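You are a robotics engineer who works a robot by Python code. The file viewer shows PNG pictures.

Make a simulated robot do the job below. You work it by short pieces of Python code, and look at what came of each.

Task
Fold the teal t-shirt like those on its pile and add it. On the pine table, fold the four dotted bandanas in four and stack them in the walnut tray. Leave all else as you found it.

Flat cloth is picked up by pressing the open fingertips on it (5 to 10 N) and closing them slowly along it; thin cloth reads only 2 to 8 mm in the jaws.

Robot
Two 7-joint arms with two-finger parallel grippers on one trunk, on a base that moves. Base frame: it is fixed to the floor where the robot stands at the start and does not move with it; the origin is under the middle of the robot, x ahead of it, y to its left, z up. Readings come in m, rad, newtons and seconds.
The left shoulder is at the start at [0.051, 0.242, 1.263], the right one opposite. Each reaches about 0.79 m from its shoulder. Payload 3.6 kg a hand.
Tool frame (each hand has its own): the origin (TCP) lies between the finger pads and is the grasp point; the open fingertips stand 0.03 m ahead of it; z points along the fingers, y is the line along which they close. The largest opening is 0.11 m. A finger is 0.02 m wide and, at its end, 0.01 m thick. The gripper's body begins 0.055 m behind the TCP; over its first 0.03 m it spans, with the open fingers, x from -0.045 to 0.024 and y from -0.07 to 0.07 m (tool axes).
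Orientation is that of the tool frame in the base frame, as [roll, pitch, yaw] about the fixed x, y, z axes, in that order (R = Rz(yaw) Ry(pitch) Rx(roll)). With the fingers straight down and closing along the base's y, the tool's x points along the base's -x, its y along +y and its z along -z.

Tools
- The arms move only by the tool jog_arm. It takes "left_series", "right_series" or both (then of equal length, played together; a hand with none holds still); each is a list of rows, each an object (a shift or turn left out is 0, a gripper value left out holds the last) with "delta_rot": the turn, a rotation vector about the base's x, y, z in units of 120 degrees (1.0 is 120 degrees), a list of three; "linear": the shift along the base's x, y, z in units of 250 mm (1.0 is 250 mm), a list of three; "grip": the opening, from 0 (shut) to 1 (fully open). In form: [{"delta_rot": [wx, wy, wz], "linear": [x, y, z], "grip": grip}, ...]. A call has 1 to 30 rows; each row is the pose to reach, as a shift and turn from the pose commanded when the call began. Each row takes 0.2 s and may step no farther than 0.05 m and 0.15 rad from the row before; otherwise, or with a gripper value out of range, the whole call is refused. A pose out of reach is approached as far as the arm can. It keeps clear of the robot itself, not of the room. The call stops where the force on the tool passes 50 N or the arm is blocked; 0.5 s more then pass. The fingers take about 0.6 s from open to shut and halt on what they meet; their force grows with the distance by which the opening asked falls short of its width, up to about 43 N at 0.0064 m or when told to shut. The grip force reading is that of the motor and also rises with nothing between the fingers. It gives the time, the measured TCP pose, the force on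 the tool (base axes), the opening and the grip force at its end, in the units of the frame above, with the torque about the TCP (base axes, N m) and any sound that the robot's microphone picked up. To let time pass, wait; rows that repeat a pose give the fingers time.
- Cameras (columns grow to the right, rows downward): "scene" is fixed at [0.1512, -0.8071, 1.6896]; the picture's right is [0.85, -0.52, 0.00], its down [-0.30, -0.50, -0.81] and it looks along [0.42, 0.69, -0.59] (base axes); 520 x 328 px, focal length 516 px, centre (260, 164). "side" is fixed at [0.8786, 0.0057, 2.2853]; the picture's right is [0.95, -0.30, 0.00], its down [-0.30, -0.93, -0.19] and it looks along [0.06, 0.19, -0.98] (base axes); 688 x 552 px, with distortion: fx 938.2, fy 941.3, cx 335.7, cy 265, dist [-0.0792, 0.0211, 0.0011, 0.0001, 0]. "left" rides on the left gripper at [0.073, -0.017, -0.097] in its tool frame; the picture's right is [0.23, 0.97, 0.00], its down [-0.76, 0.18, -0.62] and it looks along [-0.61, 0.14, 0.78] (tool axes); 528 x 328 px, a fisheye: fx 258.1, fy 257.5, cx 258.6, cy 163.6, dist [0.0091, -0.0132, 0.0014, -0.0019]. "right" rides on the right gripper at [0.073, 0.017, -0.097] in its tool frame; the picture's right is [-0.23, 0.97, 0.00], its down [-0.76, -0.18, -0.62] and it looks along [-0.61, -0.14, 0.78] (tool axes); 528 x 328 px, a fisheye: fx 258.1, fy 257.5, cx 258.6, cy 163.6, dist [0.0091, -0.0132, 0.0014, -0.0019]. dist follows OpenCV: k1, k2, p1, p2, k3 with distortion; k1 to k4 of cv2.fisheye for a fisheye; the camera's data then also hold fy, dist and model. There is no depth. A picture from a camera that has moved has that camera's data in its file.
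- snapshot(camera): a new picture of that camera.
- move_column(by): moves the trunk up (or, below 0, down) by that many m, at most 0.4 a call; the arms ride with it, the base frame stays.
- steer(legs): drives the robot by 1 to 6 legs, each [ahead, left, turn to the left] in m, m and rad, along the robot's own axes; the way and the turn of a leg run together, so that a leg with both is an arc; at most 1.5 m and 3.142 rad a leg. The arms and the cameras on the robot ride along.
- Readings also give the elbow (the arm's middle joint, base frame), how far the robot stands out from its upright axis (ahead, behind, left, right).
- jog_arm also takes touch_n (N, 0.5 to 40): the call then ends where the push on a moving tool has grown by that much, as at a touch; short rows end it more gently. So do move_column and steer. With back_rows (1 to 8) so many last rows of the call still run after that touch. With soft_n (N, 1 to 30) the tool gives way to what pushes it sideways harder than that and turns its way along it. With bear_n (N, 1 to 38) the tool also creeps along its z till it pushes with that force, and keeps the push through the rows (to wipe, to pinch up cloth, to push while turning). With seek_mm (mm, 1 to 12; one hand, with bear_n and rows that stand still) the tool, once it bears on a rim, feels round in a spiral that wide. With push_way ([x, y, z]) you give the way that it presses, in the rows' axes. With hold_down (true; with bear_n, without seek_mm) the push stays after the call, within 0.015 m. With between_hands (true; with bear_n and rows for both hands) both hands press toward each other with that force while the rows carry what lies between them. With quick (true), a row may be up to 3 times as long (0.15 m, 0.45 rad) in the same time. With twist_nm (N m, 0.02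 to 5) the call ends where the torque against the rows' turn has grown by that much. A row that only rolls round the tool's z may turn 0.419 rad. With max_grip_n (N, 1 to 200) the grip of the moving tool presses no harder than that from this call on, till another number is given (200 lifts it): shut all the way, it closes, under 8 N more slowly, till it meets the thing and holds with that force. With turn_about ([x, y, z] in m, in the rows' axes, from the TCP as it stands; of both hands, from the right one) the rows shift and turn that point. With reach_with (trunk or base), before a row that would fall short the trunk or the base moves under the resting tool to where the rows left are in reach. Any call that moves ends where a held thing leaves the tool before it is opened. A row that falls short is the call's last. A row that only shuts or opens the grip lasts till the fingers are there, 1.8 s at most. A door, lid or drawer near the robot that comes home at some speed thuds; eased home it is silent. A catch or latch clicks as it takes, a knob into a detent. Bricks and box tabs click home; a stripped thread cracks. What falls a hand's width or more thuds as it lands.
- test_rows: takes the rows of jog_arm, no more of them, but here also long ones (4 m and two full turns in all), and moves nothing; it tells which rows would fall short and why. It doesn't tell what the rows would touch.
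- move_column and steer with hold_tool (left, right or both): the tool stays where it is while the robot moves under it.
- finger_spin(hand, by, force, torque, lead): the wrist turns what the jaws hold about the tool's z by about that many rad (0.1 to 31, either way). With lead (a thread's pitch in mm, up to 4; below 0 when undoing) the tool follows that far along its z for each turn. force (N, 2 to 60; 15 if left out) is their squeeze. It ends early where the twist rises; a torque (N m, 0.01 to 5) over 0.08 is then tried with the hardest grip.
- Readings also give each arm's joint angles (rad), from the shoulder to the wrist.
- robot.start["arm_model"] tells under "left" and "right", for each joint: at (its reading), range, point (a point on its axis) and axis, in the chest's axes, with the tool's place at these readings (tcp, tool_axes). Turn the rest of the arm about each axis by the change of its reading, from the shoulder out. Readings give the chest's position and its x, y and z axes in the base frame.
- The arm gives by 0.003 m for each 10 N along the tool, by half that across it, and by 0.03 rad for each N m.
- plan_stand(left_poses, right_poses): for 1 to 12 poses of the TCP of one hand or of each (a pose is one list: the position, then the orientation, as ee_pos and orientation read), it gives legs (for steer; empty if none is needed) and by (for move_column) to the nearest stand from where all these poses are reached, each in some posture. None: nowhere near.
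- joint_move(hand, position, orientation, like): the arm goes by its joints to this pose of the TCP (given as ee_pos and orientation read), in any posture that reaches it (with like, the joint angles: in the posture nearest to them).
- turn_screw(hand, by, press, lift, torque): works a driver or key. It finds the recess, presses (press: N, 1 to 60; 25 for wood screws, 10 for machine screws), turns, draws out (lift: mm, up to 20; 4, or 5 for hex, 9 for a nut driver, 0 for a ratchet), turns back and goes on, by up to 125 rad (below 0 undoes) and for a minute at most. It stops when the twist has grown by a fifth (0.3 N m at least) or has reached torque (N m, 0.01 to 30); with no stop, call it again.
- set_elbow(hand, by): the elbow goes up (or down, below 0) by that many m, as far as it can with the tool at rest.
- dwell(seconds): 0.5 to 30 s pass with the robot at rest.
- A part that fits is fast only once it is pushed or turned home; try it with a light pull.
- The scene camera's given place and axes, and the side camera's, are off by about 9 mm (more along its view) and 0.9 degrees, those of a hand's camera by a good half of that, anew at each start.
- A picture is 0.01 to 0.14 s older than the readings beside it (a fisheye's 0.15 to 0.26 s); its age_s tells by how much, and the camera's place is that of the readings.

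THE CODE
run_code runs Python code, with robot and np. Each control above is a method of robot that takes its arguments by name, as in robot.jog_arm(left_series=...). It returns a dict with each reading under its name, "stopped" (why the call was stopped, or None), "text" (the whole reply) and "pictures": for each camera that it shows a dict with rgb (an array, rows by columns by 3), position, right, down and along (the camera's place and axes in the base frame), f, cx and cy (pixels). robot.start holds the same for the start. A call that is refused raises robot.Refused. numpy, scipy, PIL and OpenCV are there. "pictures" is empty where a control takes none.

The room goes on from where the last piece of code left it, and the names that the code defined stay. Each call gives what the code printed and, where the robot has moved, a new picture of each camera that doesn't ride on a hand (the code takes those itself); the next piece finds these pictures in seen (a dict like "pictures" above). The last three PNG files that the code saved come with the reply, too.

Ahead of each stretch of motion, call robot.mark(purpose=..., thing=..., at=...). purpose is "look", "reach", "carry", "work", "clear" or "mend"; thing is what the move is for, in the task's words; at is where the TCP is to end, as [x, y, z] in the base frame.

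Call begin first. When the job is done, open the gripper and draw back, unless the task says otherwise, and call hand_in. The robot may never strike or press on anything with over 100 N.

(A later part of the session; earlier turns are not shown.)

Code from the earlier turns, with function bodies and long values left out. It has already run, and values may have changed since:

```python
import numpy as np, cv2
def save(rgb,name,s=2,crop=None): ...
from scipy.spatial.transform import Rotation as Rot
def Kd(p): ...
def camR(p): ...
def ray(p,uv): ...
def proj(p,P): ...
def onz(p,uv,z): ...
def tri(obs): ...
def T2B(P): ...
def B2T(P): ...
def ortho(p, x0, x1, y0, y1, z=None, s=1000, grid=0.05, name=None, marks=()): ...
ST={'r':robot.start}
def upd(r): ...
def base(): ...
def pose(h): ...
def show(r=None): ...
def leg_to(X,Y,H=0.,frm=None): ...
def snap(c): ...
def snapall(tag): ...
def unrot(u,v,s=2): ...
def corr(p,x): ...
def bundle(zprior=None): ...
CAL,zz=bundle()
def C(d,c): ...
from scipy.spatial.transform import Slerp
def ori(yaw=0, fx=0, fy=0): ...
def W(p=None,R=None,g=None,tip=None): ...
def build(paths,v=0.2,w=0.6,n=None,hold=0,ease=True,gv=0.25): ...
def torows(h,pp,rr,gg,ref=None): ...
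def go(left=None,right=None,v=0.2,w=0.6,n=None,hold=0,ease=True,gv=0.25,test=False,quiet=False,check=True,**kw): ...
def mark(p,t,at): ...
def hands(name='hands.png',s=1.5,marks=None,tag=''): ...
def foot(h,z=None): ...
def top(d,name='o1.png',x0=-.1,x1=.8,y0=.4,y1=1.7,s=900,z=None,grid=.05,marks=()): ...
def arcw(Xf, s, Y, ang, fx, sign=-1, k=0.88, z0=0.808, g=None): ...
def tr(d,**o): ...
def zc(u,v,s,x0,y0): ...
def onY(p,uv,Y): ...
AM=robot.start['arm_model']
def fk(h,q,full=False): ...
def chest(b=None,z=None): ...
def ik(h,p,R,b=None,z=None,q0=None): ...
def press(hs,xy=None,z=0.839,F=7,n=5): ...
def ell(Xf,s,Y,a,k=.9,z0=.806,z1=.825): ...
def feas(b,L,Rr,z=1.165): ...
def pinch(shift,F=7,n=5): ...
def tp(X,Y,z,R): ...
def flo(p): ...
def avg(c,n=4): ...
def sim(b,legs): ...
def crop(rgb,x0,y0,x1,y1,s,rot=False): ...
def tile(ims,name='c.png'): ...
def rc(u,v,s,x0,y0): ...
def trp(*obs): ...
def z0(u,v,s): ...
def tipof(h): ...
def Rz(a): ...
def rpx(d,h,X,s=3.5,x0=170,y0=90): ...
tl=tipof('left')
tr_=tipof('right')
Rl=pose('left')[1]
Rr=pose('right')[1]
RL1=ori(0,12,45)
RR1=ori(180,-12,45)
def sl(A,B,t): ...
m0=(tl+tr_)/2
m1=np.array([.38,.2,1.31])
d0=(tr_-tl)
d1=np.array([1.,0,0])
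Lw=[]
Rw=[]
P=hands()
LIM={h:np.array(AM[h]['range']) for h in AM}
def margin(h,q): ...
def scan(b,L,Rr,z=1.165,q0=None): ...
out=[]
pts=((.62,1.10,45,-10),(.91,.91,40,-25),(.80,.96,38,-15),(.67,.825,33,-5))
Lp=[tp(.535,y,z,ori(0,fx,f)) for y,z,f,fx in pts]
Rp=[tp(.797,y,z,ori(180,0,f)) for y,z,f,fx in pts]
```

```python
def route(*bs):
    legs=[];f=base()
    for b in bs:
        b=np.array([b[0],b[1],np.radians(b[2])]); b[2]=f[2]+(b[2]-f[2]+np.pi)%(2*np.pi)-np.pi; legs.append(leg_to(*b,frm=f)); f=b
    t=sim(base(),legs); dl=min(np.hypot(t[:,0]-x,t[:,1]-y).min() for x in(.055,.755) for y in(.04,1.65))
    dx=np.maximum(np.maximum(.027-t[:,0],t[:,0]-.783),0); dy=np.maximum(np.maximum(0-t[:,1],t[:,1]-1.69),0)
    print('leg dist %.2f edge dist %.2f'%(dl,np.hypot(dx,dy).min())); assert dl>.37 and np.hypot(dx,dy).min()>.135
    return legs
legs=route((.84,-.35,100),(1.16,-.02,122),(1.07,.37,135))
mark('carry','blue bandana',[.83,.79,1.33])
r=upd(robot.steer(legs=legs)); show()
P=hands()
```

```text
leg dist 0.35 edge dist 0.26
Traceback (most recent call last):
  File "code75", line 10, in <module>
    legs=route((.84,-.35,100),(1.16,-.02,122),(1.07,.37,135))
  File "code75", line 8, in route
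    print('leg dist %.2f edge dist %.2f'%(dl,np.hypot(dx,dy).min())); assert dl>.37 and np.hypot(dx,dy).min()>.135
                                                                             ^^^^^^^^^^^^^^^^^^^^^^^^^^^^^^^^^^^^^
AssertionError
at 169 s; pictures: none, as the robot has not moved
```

```python
legs=route((.70,-.38,92),(1.06,-.27,110),(1.17,.08,127),(1.07,.37,135))
mark('carry','blue bandana',[.83,.79,1.33])
r=upd(robot.steer(legs=legs)); show()
P=hands()
```

```text
leg dist 0.40 edge dist 0.26
t 181.6 stop: None base [1.057 0.374 2.372] chestz 1.1644
  l [0.654  0.5743 1.3306] z [-0.39  0.61 -0.69] y [-0.57  0.42  0.7 ] F [ 0.4 -0.7  0.3] gap 0.0033 gf 11.1 elb [0.56 0.28 1.31] q [2.29, 0.66, -1.08, 1.98, 2.38, -2.26, 0.62]
  r [0.8345 0.7719 1.3312] z [-0.65  0.33 -0.69] y [ 0.47 -0.53 -0.7 ] F [ 0.1 -1.   0.6] gap 0.002 gf 43.1 elb [1.13 0.88 1.3 ] q [2.24, 0.66, -1.04, 1.96, 2.34, -2.22, 0.52]
at 182 s; pictures: scene, side, hands.png
```

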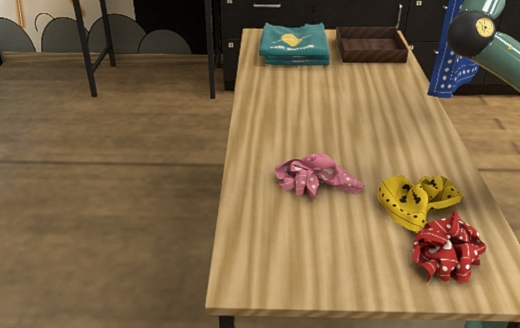

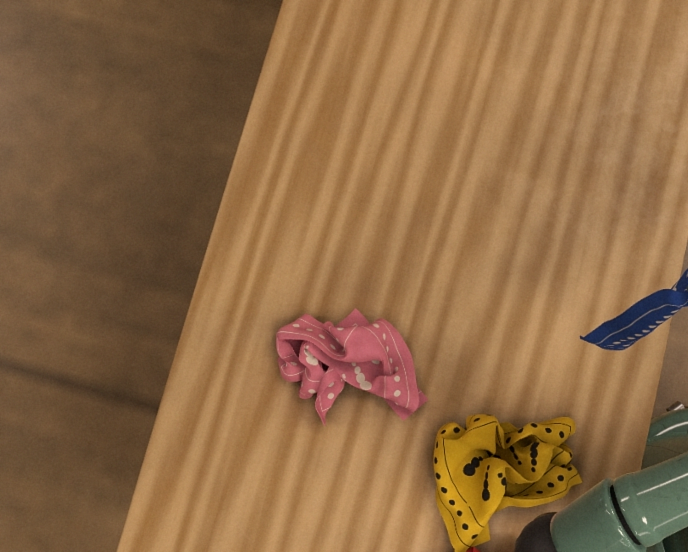

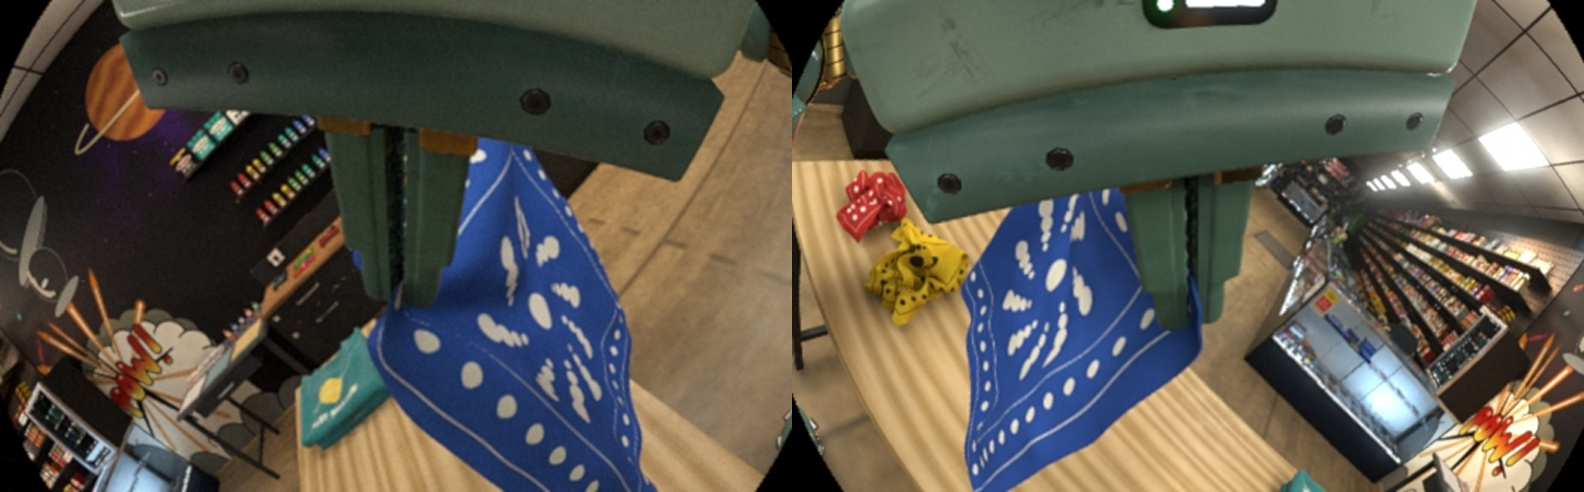

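```python
def both(Lw,Rw,**k): return go(left=Lw,right=Rw,**k)
tl=tipof('left');tr_=tipof('right')
Lw=[W(tip=[.575,.585,1.24],R=Rz(22)@ori(0,5,45)),W(tip=[.535,.585,1.15],R=ori(0,0,45))]
Rw=[W(tip=[.813,.68,1.245],R=Rz(22)@ori(180,-8,45)),W(tip=[.793,.585,1.16],R=ori(180,-5,45))]
mark('work','blue bandana',Rw[-1]['tip'])
both(Lw,Rw,v=.16,w=.5,hold=2)
P=hands(); tile([crop(P['scene']['rgb'],330,0,520,200,4),crop(P['side']['rgb'],450,200,688,400,4)])
```

```text
t 185.0 stop: None base [1.057 0.374 2.372] chestz 1.1647
  l [0.5348 0.5635 1.1713] z [-0.    0.71 -0.71] y [-0.    0.71  0.71] F [ 0.8 -0.5  0. ] gap 0.0033 gf 11.6 elb [0.53 0.24 1.09] q [1.27, 0.83, -0.4, 2.0, 2.13, -2.03, -0.76]
  r [0.7952 0.5643 1.181 ] z [-0.08  0.71 -0.7 ] y [-0.03 -0.71 -0.71] F [-0.5 -1.4  0.4] gap 0.002 gf 43.3 elb [0.99 0.64 1.41] q [2.76, -0.24, -1.69, 1.77, 2.82, -2.18, 1.76]
at 186 s; pictures: scene, side, hands.png, c.png
```

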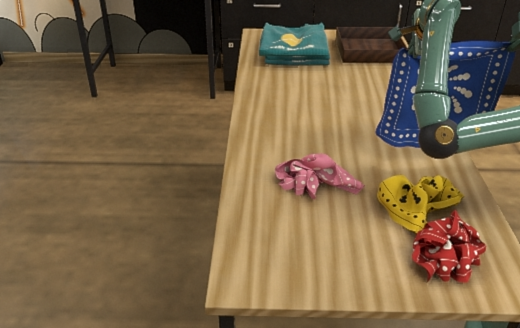

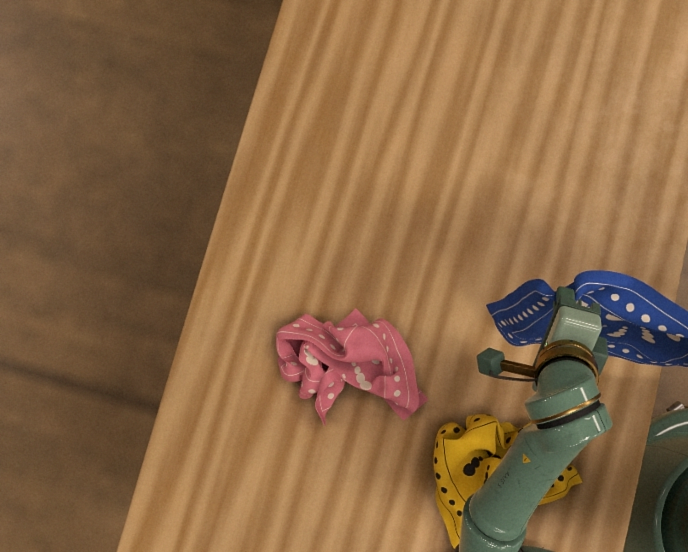

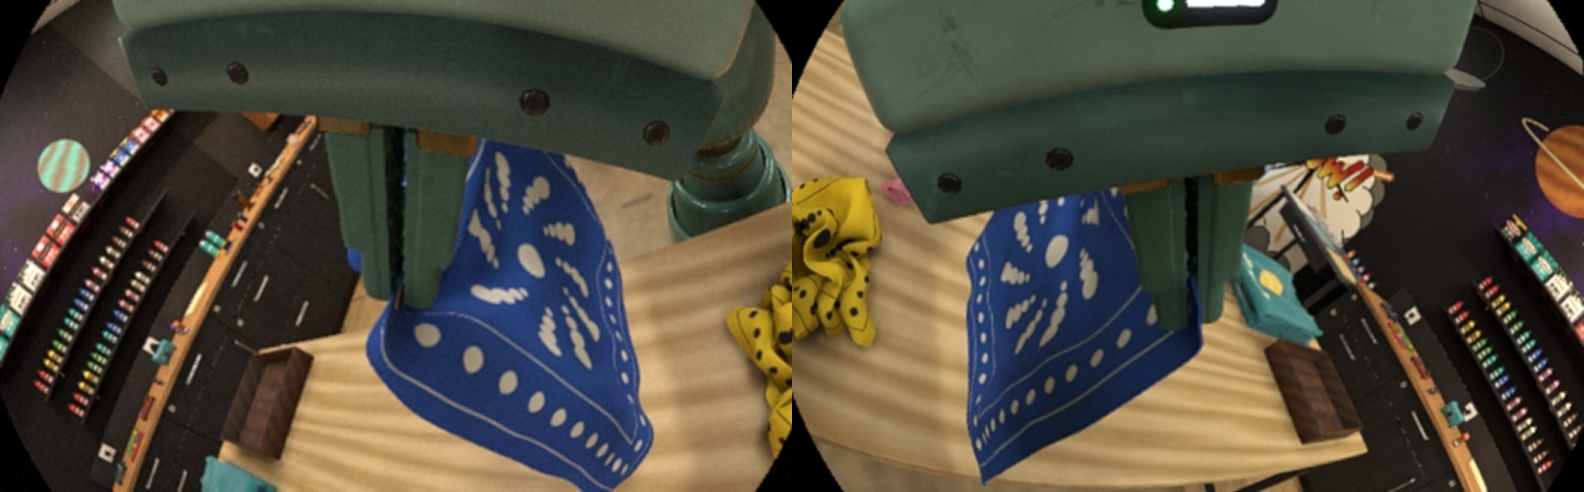

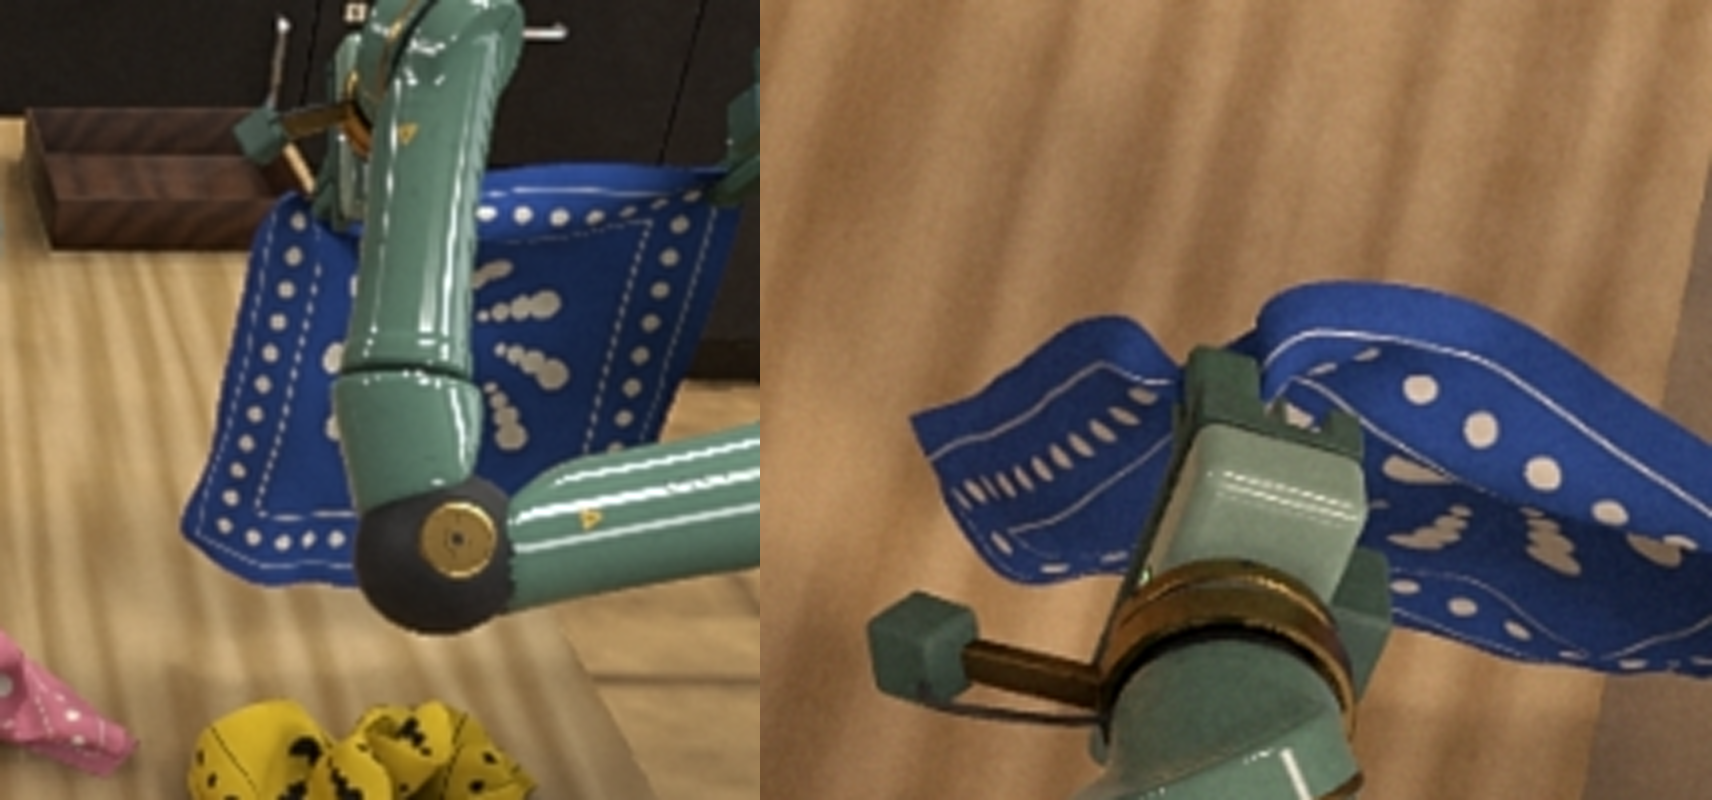

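```python
tr(P,side=zc(912-760,415,4,450,200),scene=zc(183,533,4,330,0))
for z in(.83,.85,.87): print(B2T(onz(C(P,'right'),unrot(983-792,484,1.5),z)).round(3))
tr(P,side=zc(1003-760,530,4,450,200),scene=zc(256,514,4,330,0),left=unrot(634,440,1.5))
tr(P,scene=zc(681,224,4,330,0),right=unrot(1123-792,338,1.5))
tr(P,scene=zc(624,416,4,330,0),right=unrot(1003-792,417,1.5))
print(onY(C(P,'scene'),[zc(*u,4,330,0) for u in((681,224),(670,257),(660,290),(650,322),(641,354),(632,386),(624,416),(616,448),(298,220),(293,255),(286,289),(277,321),(269,353),(262,383),(254,413),(246,442),(238,470),(231,497),(225,524))],.585).round(3).T)
```

```text
[0.479 0.602 0.877] [array([-0.5, -0.2]), array([0.3, 0. ])]
[[0.796 0.605 0.83 ]]
[[0.8   0.599 0.85 ]]
[[0.804 0.593 0.87 ]]
[0.52  0.562 0.919] [array([ 1.4, -0. ]), array([ 0.3, -0.1]), array([-0.5, -2.3])]
[0.783 0.586 1.128] [array([1.2, 2.8]), array([-9.5,  7.4])]
[0.776 0.576 0.992] [array([1.2, 1.1]), array([-2.9,  2.9])]
[[0.777 0.776 0.776 0.775 0.776 0.776 0.776 0.777 0.518 0.519 0.519 0.516
  0.515 0.513 0.511 0.509 0.507 0.505 0.504]
 [0.585 0.585 0.585 0.585 0.585 0.585 0.585 0.585 0.585 0.585 0.585 0.585
  0.585 0.585 0.585 0.585 0.585 0.585 0.585]
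 [1.137 1.113 1.089 1.064 1.04  1.015 0.991 0.964 1.137 1.111 1.086 1.062
  1.037 1.013 0.989 0.966 0.942 0.919 0.896]]
at 186 s; pictures: none, as the robot has not moved
```

```python
pts=((.60,1.10,45,-3),(.70,1.005,42,-10),(.81,.94,40,-18),(.91,.895,36,-24))
Lw=[W(tip=[.535,y-.008,z-.004],R=ori(0,fx,f)) for y,z,f,fx in pts]; Rw=[W(tip=[.797,y,z],R=ori(180,-3,f)) for y,z,f,fx in pts]
mark('work','blue bandana',Rw[-1]['tip'])
both(Lw,Rw,v=.13)
P=hands(); top(P,x0=.35,x1=.9,y0=.5,y1=1.1,s=1500)
```

```text
t 190.5 stop: None base [1.057 0.374 2.372] chestz 1.1649
  l [0.5463 0.8846 0.913 ] z [-0.38  0.57 -0.73] y [0.13 0.81 0.57] F [ 0.9 -0.7  0. ] gap 0.0033 gf 11.8 elb [0.67 0.49 1.04] q [1.26, -0.12, -0.87, 0.81, 0.67, -1.22, -1.27]
  r [0.7986 0.8922 0.9187] z [-0.05  0.59 -0.81] y [-0.01 -0.81 -0.59] F [-0.4 -1.4  0.3] gap 0.002 gf 43.1 elb [1.05 0.89 1.2 ] q [1.91, 0.48, -2.08, 1.83, 1.59, -1.75, 1.24]
at 191 s; pictures: scene, side, hands.png, o1.png
```

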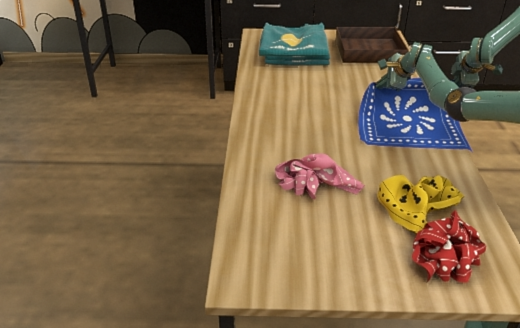

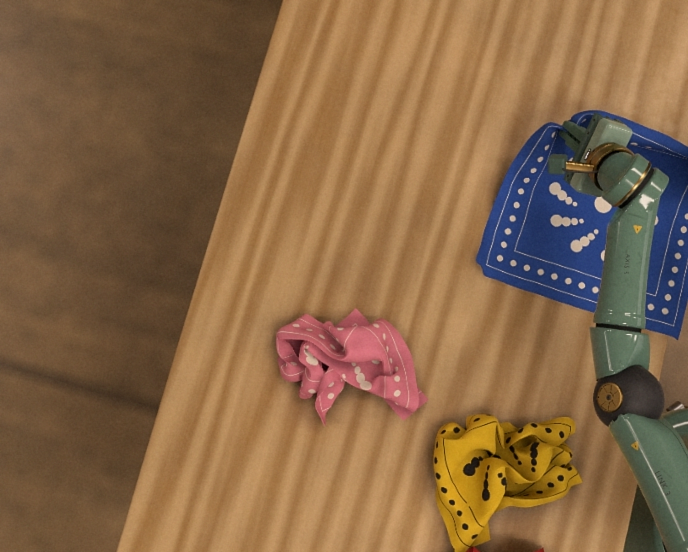

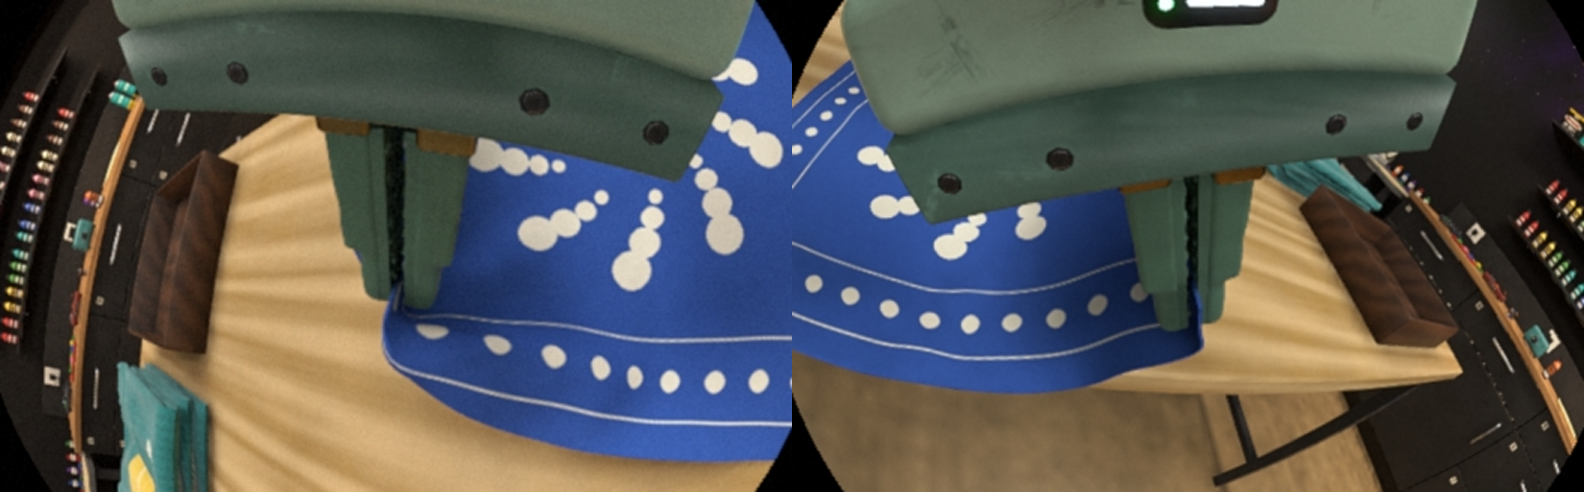

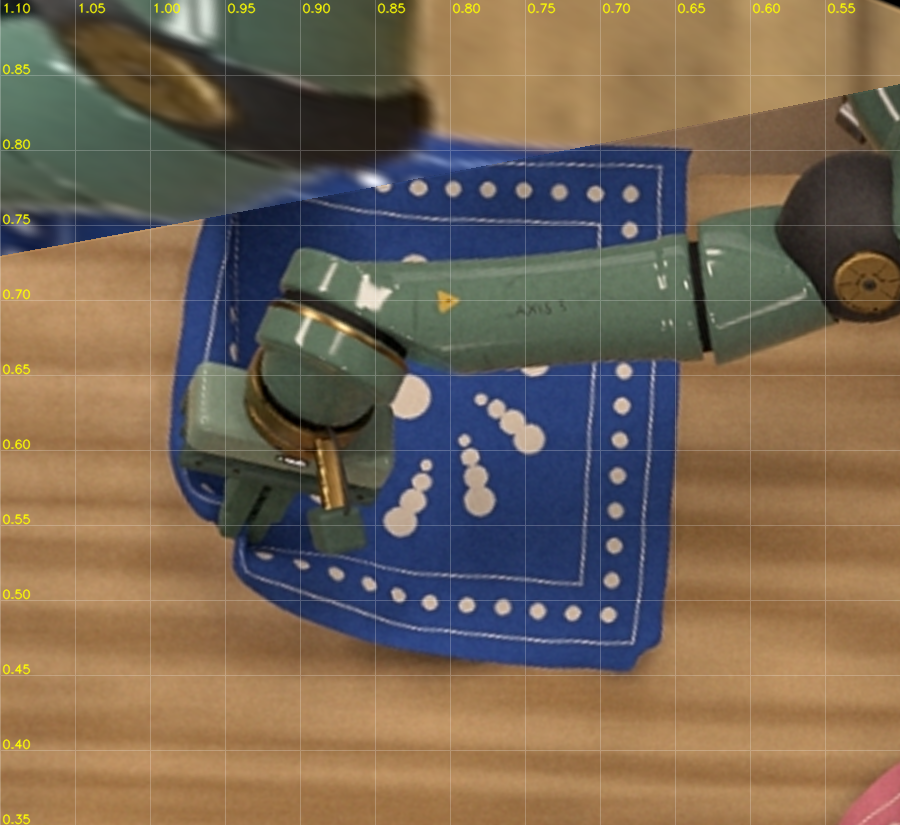

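```python
Lw=[W(tip=[.528,.838,.913],R=Rz(-8)@ori(0,-8,36)),W(tip=[.521,.77,.888],R=Rz(-25)@ori(0,0,36)),W(tip=[.517,.727,.84],R=Rz(-40)@ori(0,0,36))]
Rw=[W(tip=[.80,.822,.942],R=ori(180,0,38)),W(tip=[.799,.74,.908],R=ori(180,0,38)),W(tip=[.797,.687,.843],R=Rz(-3)@ori(180,0,38))]
mark('work','blue bandana',Rw[-1]['tip'])
both(Lw,Rw,v=.12)
P=hands(marks={'left':[[.453,.659,.802]],'right':[[.808,.64,.795]]}); top(P,x0=.35,x1=.9,y0=.5,y1=1.0,s=1500)
```

```text
t 193.7 stop: None base [1.057 0.374 2.372] chestz 1.1635
  l [0.506  0.7137 0.8641] z [ 0.38  0.45 -0.81] y [0.52 0.62 0.59] F [ 1.6 -0.7  0.1] gap 0.0033 gf 11.3 elb [0.6  0.39 1.  ] q [1.11, 0.25, -0.53, 0.92, 1.75, -1.83, -2.22]
  r [0.7958 0.668  0.867 ] z [ 0.03  0.61 -0.79] y [-0.04 -0.79 -0.61] F [-1.7 -0.5  0.3] gap 0.002 gf 42.7 elb [0.9  0.75 1.19] q [1.91, -0.18, -2.18, 1.85, 1.98, -1.88, 1.94]
at 194 s; pictures: scene, side, hands.png, o1.png
```

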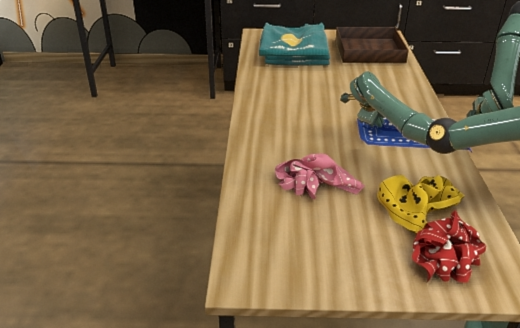

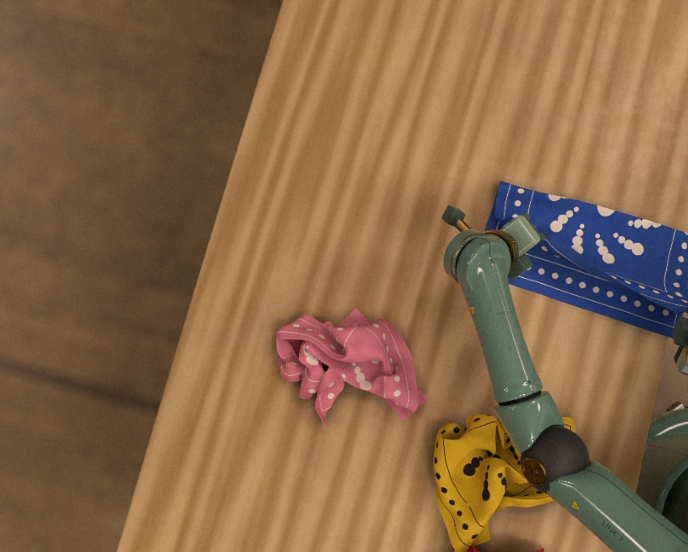

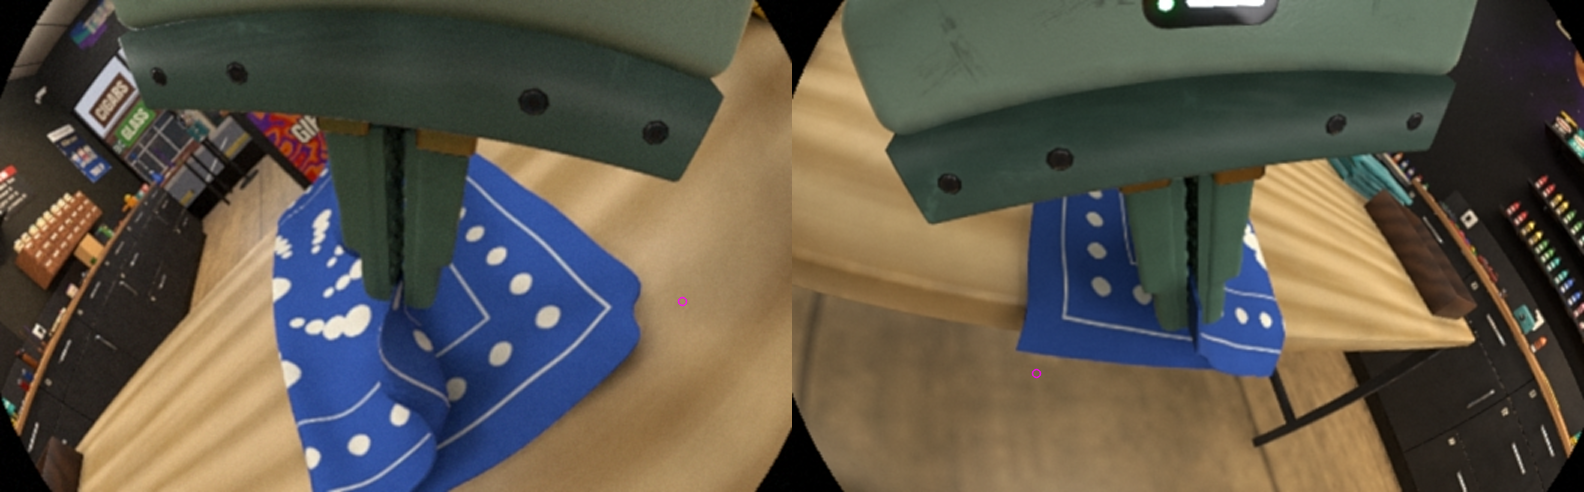

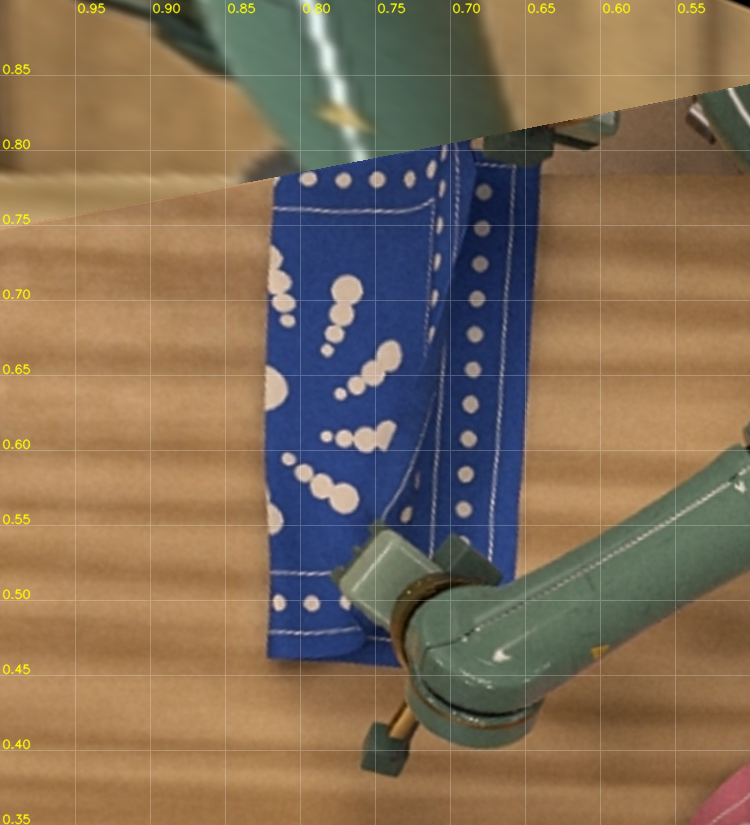

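```python
Rl=pose('left')[1];Rr=pose('right')[1]
Lw=[W(tip=[.516,.718,.822]),W(tip=[.515,.716,.821],g=.16),W(tip=[.485,.683,.818]),W(tip=[.44,.635,.82]),W(tip=[.44,.62,.89],R=Rz(-20)@ori(0,0,20))]
Rw=[W(tip=[.798,.675,.822]),W(tip=[.798,.673,.821],g=.16),W(tip=[.798,.645,.82]),W(tip=[.798,.615,.83]),W(tip=[.80,.62,.89],R=ori(180,0,20))]
mark('work','blue bandana',Rw[0]['tip'])
both(Lw[:2],Rw[:2],v=.06,gv=.1,quiet=True)
mark('clear','blue bandana',Rw[-1]['tip'])
both(Lw[2:],Rw[2:],v=.12)
P=hands(); top(P,x0=.35,x1=.9,y0=.5,y1=1.0,s=1500)
```

```text
t 197.9 stop: None base [1.057 0.374 2.372] chestz 1.1651
  l [0.4355 0.6093 0.9187] z [ 0.11  0.32 -0.94] y [0.32 0.89 0.34] F [-0.  -0.5  0.2] gap 0.0172 gf 0.0 elb [0.56 0.31 1.02] q [1.11, 0.56, -0.61, 1.29, 1.79, -2.04, -1.64]
  r [0.8004 0.6096 0.9188] z [ 0.    0.34 -0.94] y [-0.   -0.94 -0.34] F [-0.2 -1.1  0.4] gap 0.0178 gf 0.0 elb [0.93 0.8  1.16] q [1.75, 0.0, -1.79, 1.98, 2.09, -2.1, 1.94]
at 198 s; pictures: scene, side, hands.png, o1.png
```

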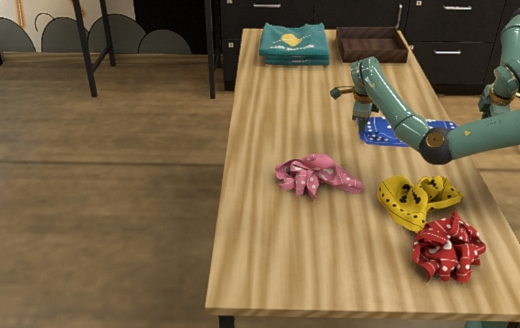

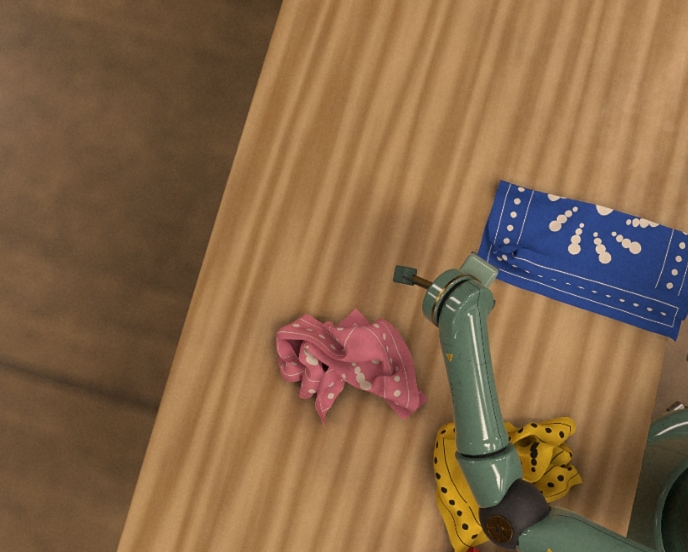

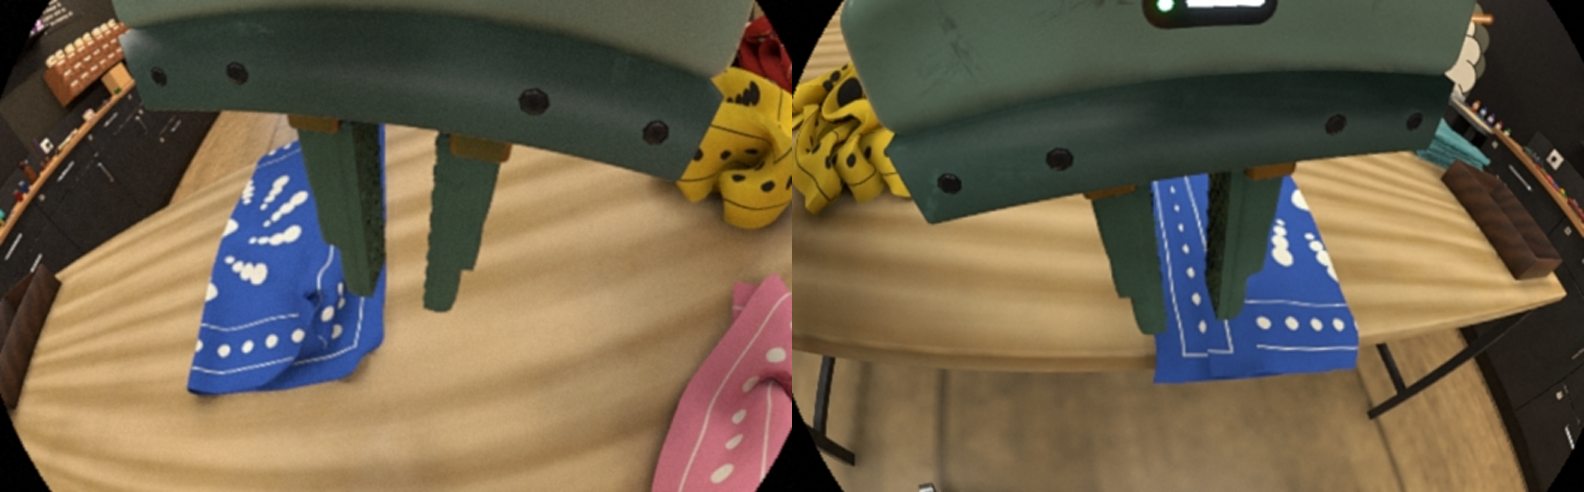

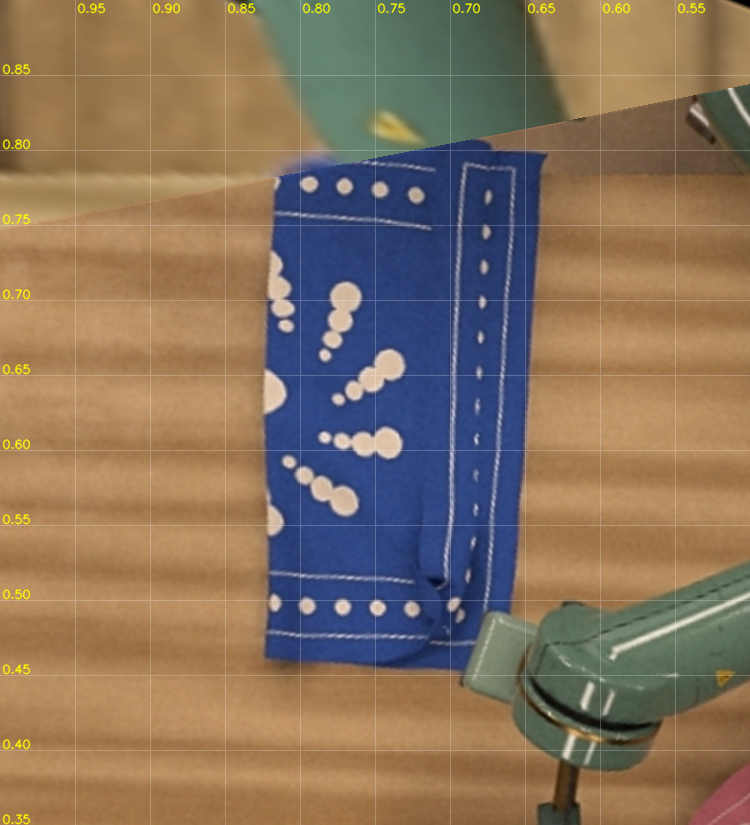

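```python
sdp2=avg('side');lp=avg('left');rp=avg('right')
tile([crop(sdp2['rgb'],465,200,565,300,7),crop(lp['rgb'],150,150,270,275,6,True),crop(rp['rgb'],230,150,390,275,4,True)])
```

```text
at 198 s; pictures: none, as the robot has not moved
```

```python
import os
print(os.listdir('.'))
tile([crop(sdp2['rgb'],465,200,565,300,7),crop(lp['rgb'],150,150,270,275,5,True),crop(rp['rgb'],230,150,390,275,4,True)],'z1.png')
```

```text
['now.json', '.link', '.new', 'pile.png', '.mark', 'h0.png', 'c.png', 'scene.png', '.shown', 'o1.png', 'd.png', 'e.png', 'hands.png', 'printed.txt', 'left.png', 'o2.png', 'pics', 'side.png', 'right.png']
at 198 s; pictures: z1.png
```

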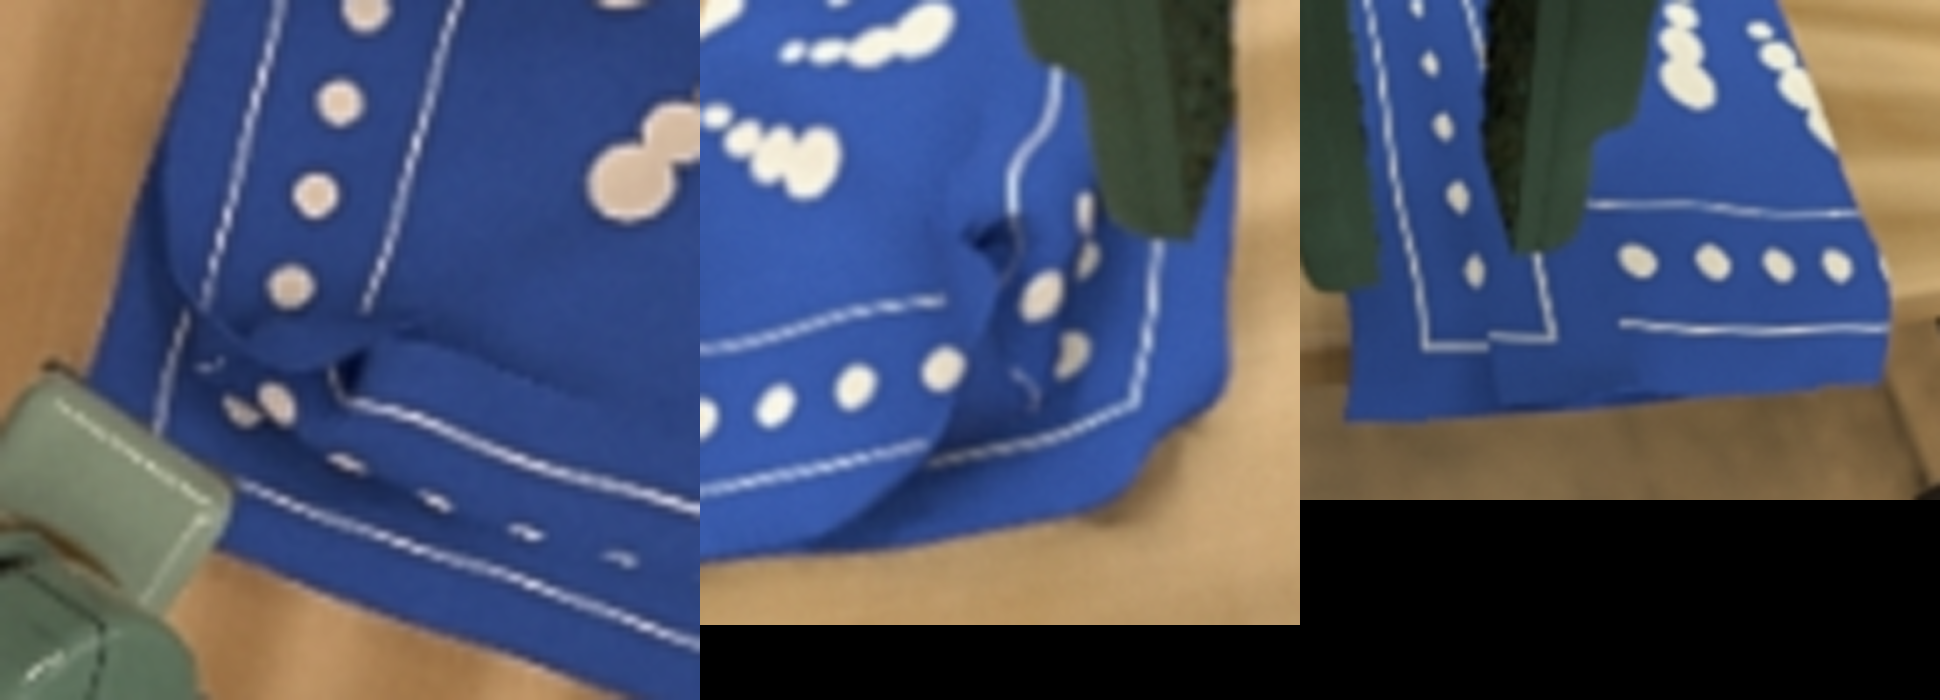

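```python
mark('mend','blue bandana',[.76,.715,.836])
Lw=[W(tip=[.52,.72,.885],R=Rz(-35)@ori(0,-5,5),g=0),W(tip=[.55,.757,.85],R=Rz(-45)@ori(0,0,-8))]
Rw=[W(tip=[.77,.70,.87],R=ori(180,0,4),g=.18),W(tip=[.76,.715,.814],R=ori(180,0,-5))]
both(Lw,Rw,v=.16,quiet=True)
go(right=W(),n=5,bear_n=4,check=False)
p=pose('right')[0]
go(right=W(p+[0,-.043,-.001],R=ori(180,0,0),g=.95),n=10,ease=False,hold=1,bear_n=4,check=False)
P=hands(); top(P,x0=.35,x1=.9,y0=.5,y1=1.0,s=1300)
```

```text
t 201.5 stop: None base [1.057 0.374 2.372] chestz 1.1643
  l [0.5542 0.7607 0.8795] z [-0.1  -0.09 -0.99] y [ 0.7   0.7  -0.14] F [ 0.2 -1.1  0.2] gap 0.0 gf 33.8 elb [0.66 0.5  1.08] q [1.4, -0.11, -0.97, 0.59, 1.44, -2.07, -1.89]
  r [0.7599 0.7171 0.8372] z [ 0.   -0.09 -1.  ] y [-0.   -1.    0.09] F [ 0.1 -0.5  0.4] gap 0.0208 gf 0.1 elb [1.02 0.85 1.04] q [1.32, 0.35, -1.46, 1.65, 1.84, -1.84, 1.09]
t 204.2 stop: None base [1.057 0.374 2.372] chestz 1.1643
  l [0.5543 0.7606 0.8795] z [-0.1  -0.09 -0.99] y [ 0.7   0.7  -0.14] F [ 0.3 -0.9  0.3] gap 0.0 gf 32.9 elb [0.66 0.5  1.08] q [1.4, -0.11, -0.97, 0.59, 1.44, -2.07, -1.89]
  r [0.7598 0.6733 0.8338] z [-0.    0.01 -1.  ] y [ 0.   -1.   -0.01] F [ 0.3 -0.1  2. ] gap 0.1043 gf 0.5 elb [1.   0.84 1.04] q [1.35, 0.26, -1.56, 1.72, 1.77, -1.88, 1.3]
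at 204 s; pictures: scene, side, hands.png, o1.png
```

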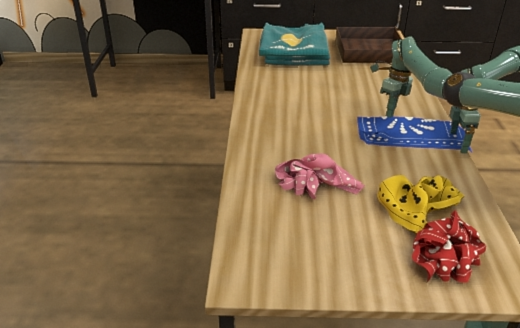

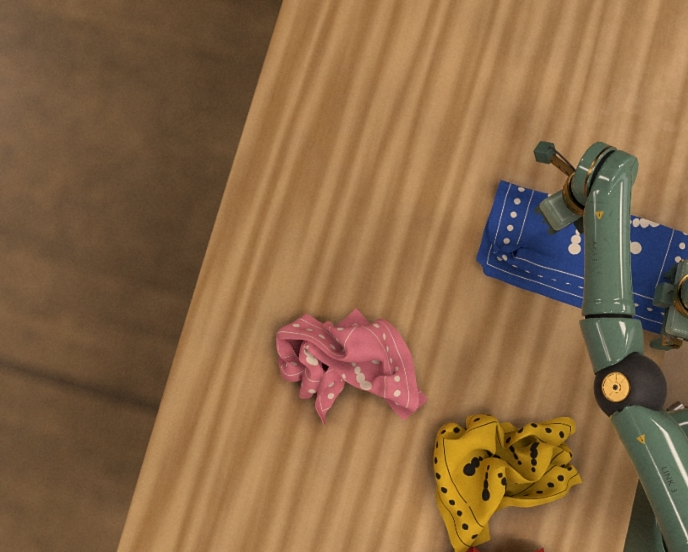

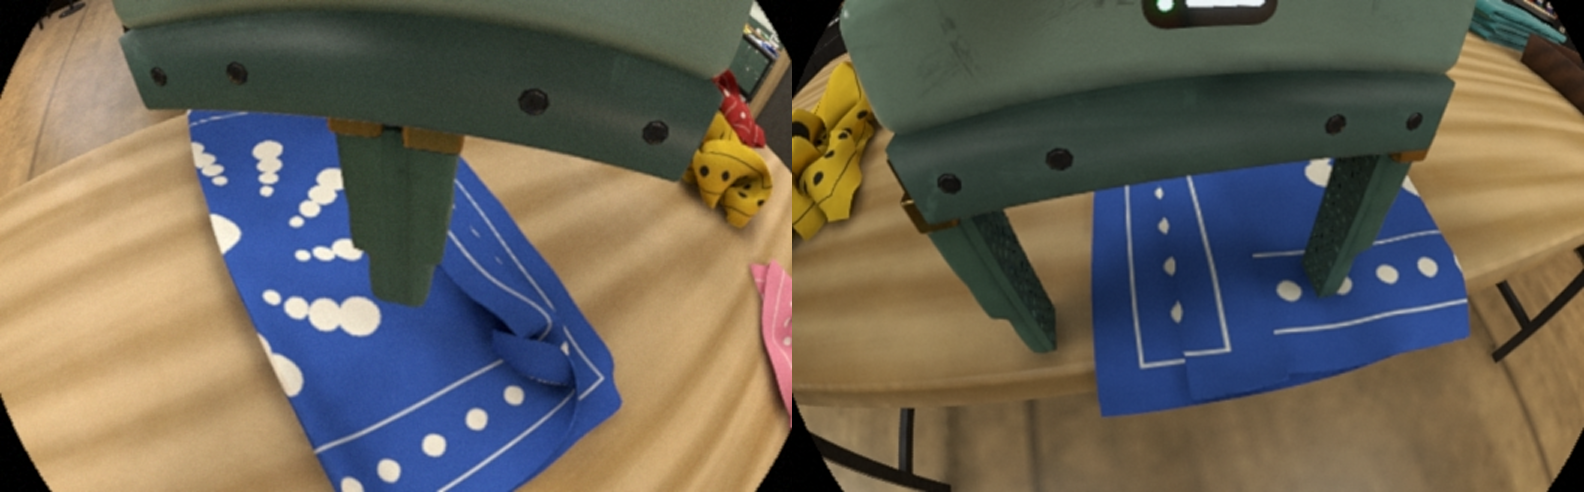

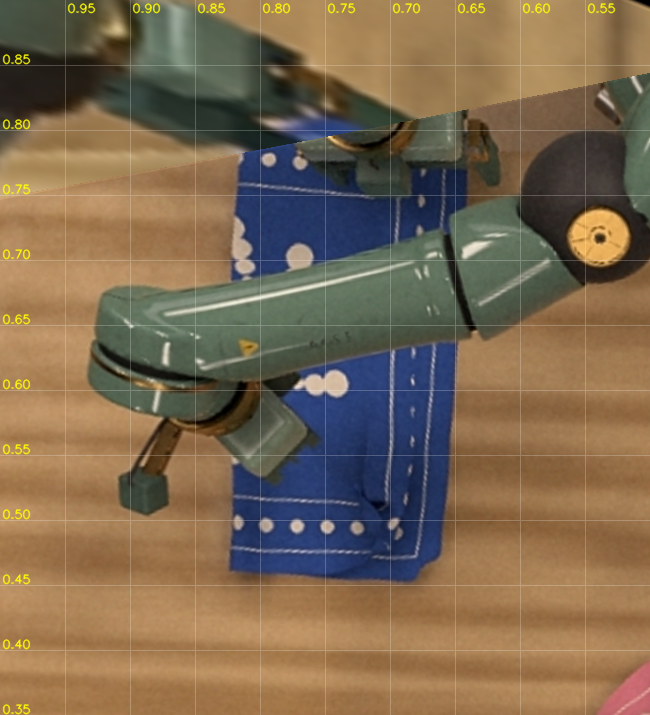

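```python
mark('mend','blue bandana',[.45,.655,.84])
go(left=[W(tip=[.543,.75,.816],R=Rz(-45)@ori(0,0,-12)),W(tip=[.535,.742,.8085])],v=.1,quiet=True)
go(left=[W(tip=[.495,.70,.8085]),W(tip=[.45,.652,.8075]),W(tip=[.445,.65,.86])],v=.07)
P=hands(); top(P,x0=.35,x1=.9,y0=.5,y1=1.0,s=1300)
```

```text
t 208.7 stop: None base [1.057 0.374 2.372] chestz 1.1643
  l [0.4492 0.6546 0.889 ] z [-0.15 -0.15 -0.98] y [ 0.69  0.69 -0.21] F [-0.1 -0.3  0.2] gap 0.0 gf 33.0 elb [0.59 0.42 1.05] q [1.31, 0.25, -0.9, 0.93, 1.54, -2.29, -1.87]
  r [0.7605 0.674  0.8338] z [-0.    0.01 -1.  ] y [ 0.   -1.   -0.01] F [ 0.  -0.8  2.4] gap 0.1043 gf 0.1 elb [1.   0.84 1.04] q [1.35, 0.26, -1.56, 1.72, 1.77, -1.88, 1.3]
at 209 s; pictures: scene, side, hands.png, o1.png
```

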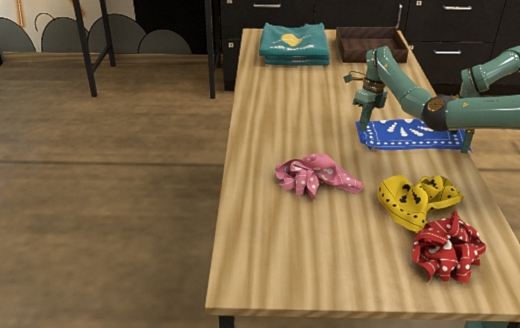

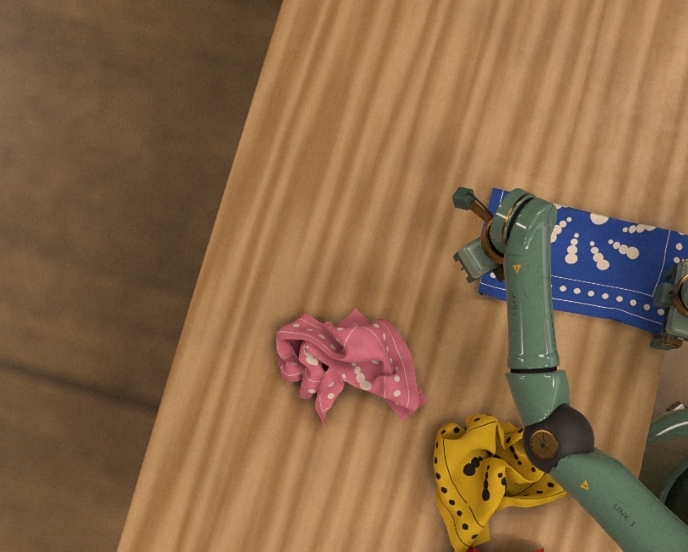

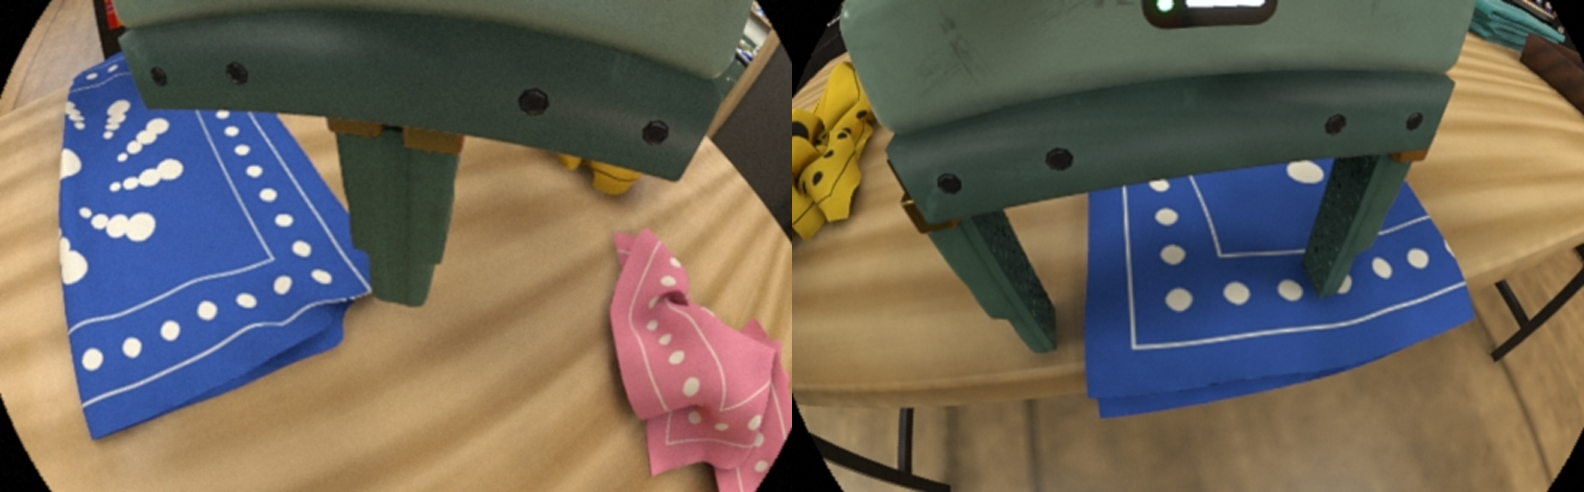

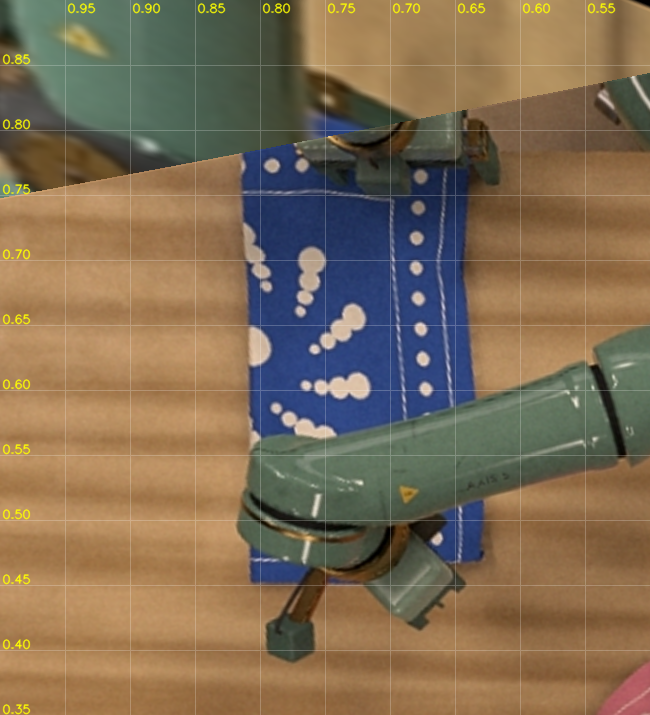

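```python
lp=avg('left');rp=avg('right')
tile([ortho(corr(lp,CAL['left']),.42,.65,.6,.85,z=.804,s=3000,grid=.025),ortho(corr(rp,CAL['right']),.72,.85,.6,.85,z=.802,s=3000,grid=.025)],'z1.png')
```

```text
at 209 s; pictures: z1.png
```

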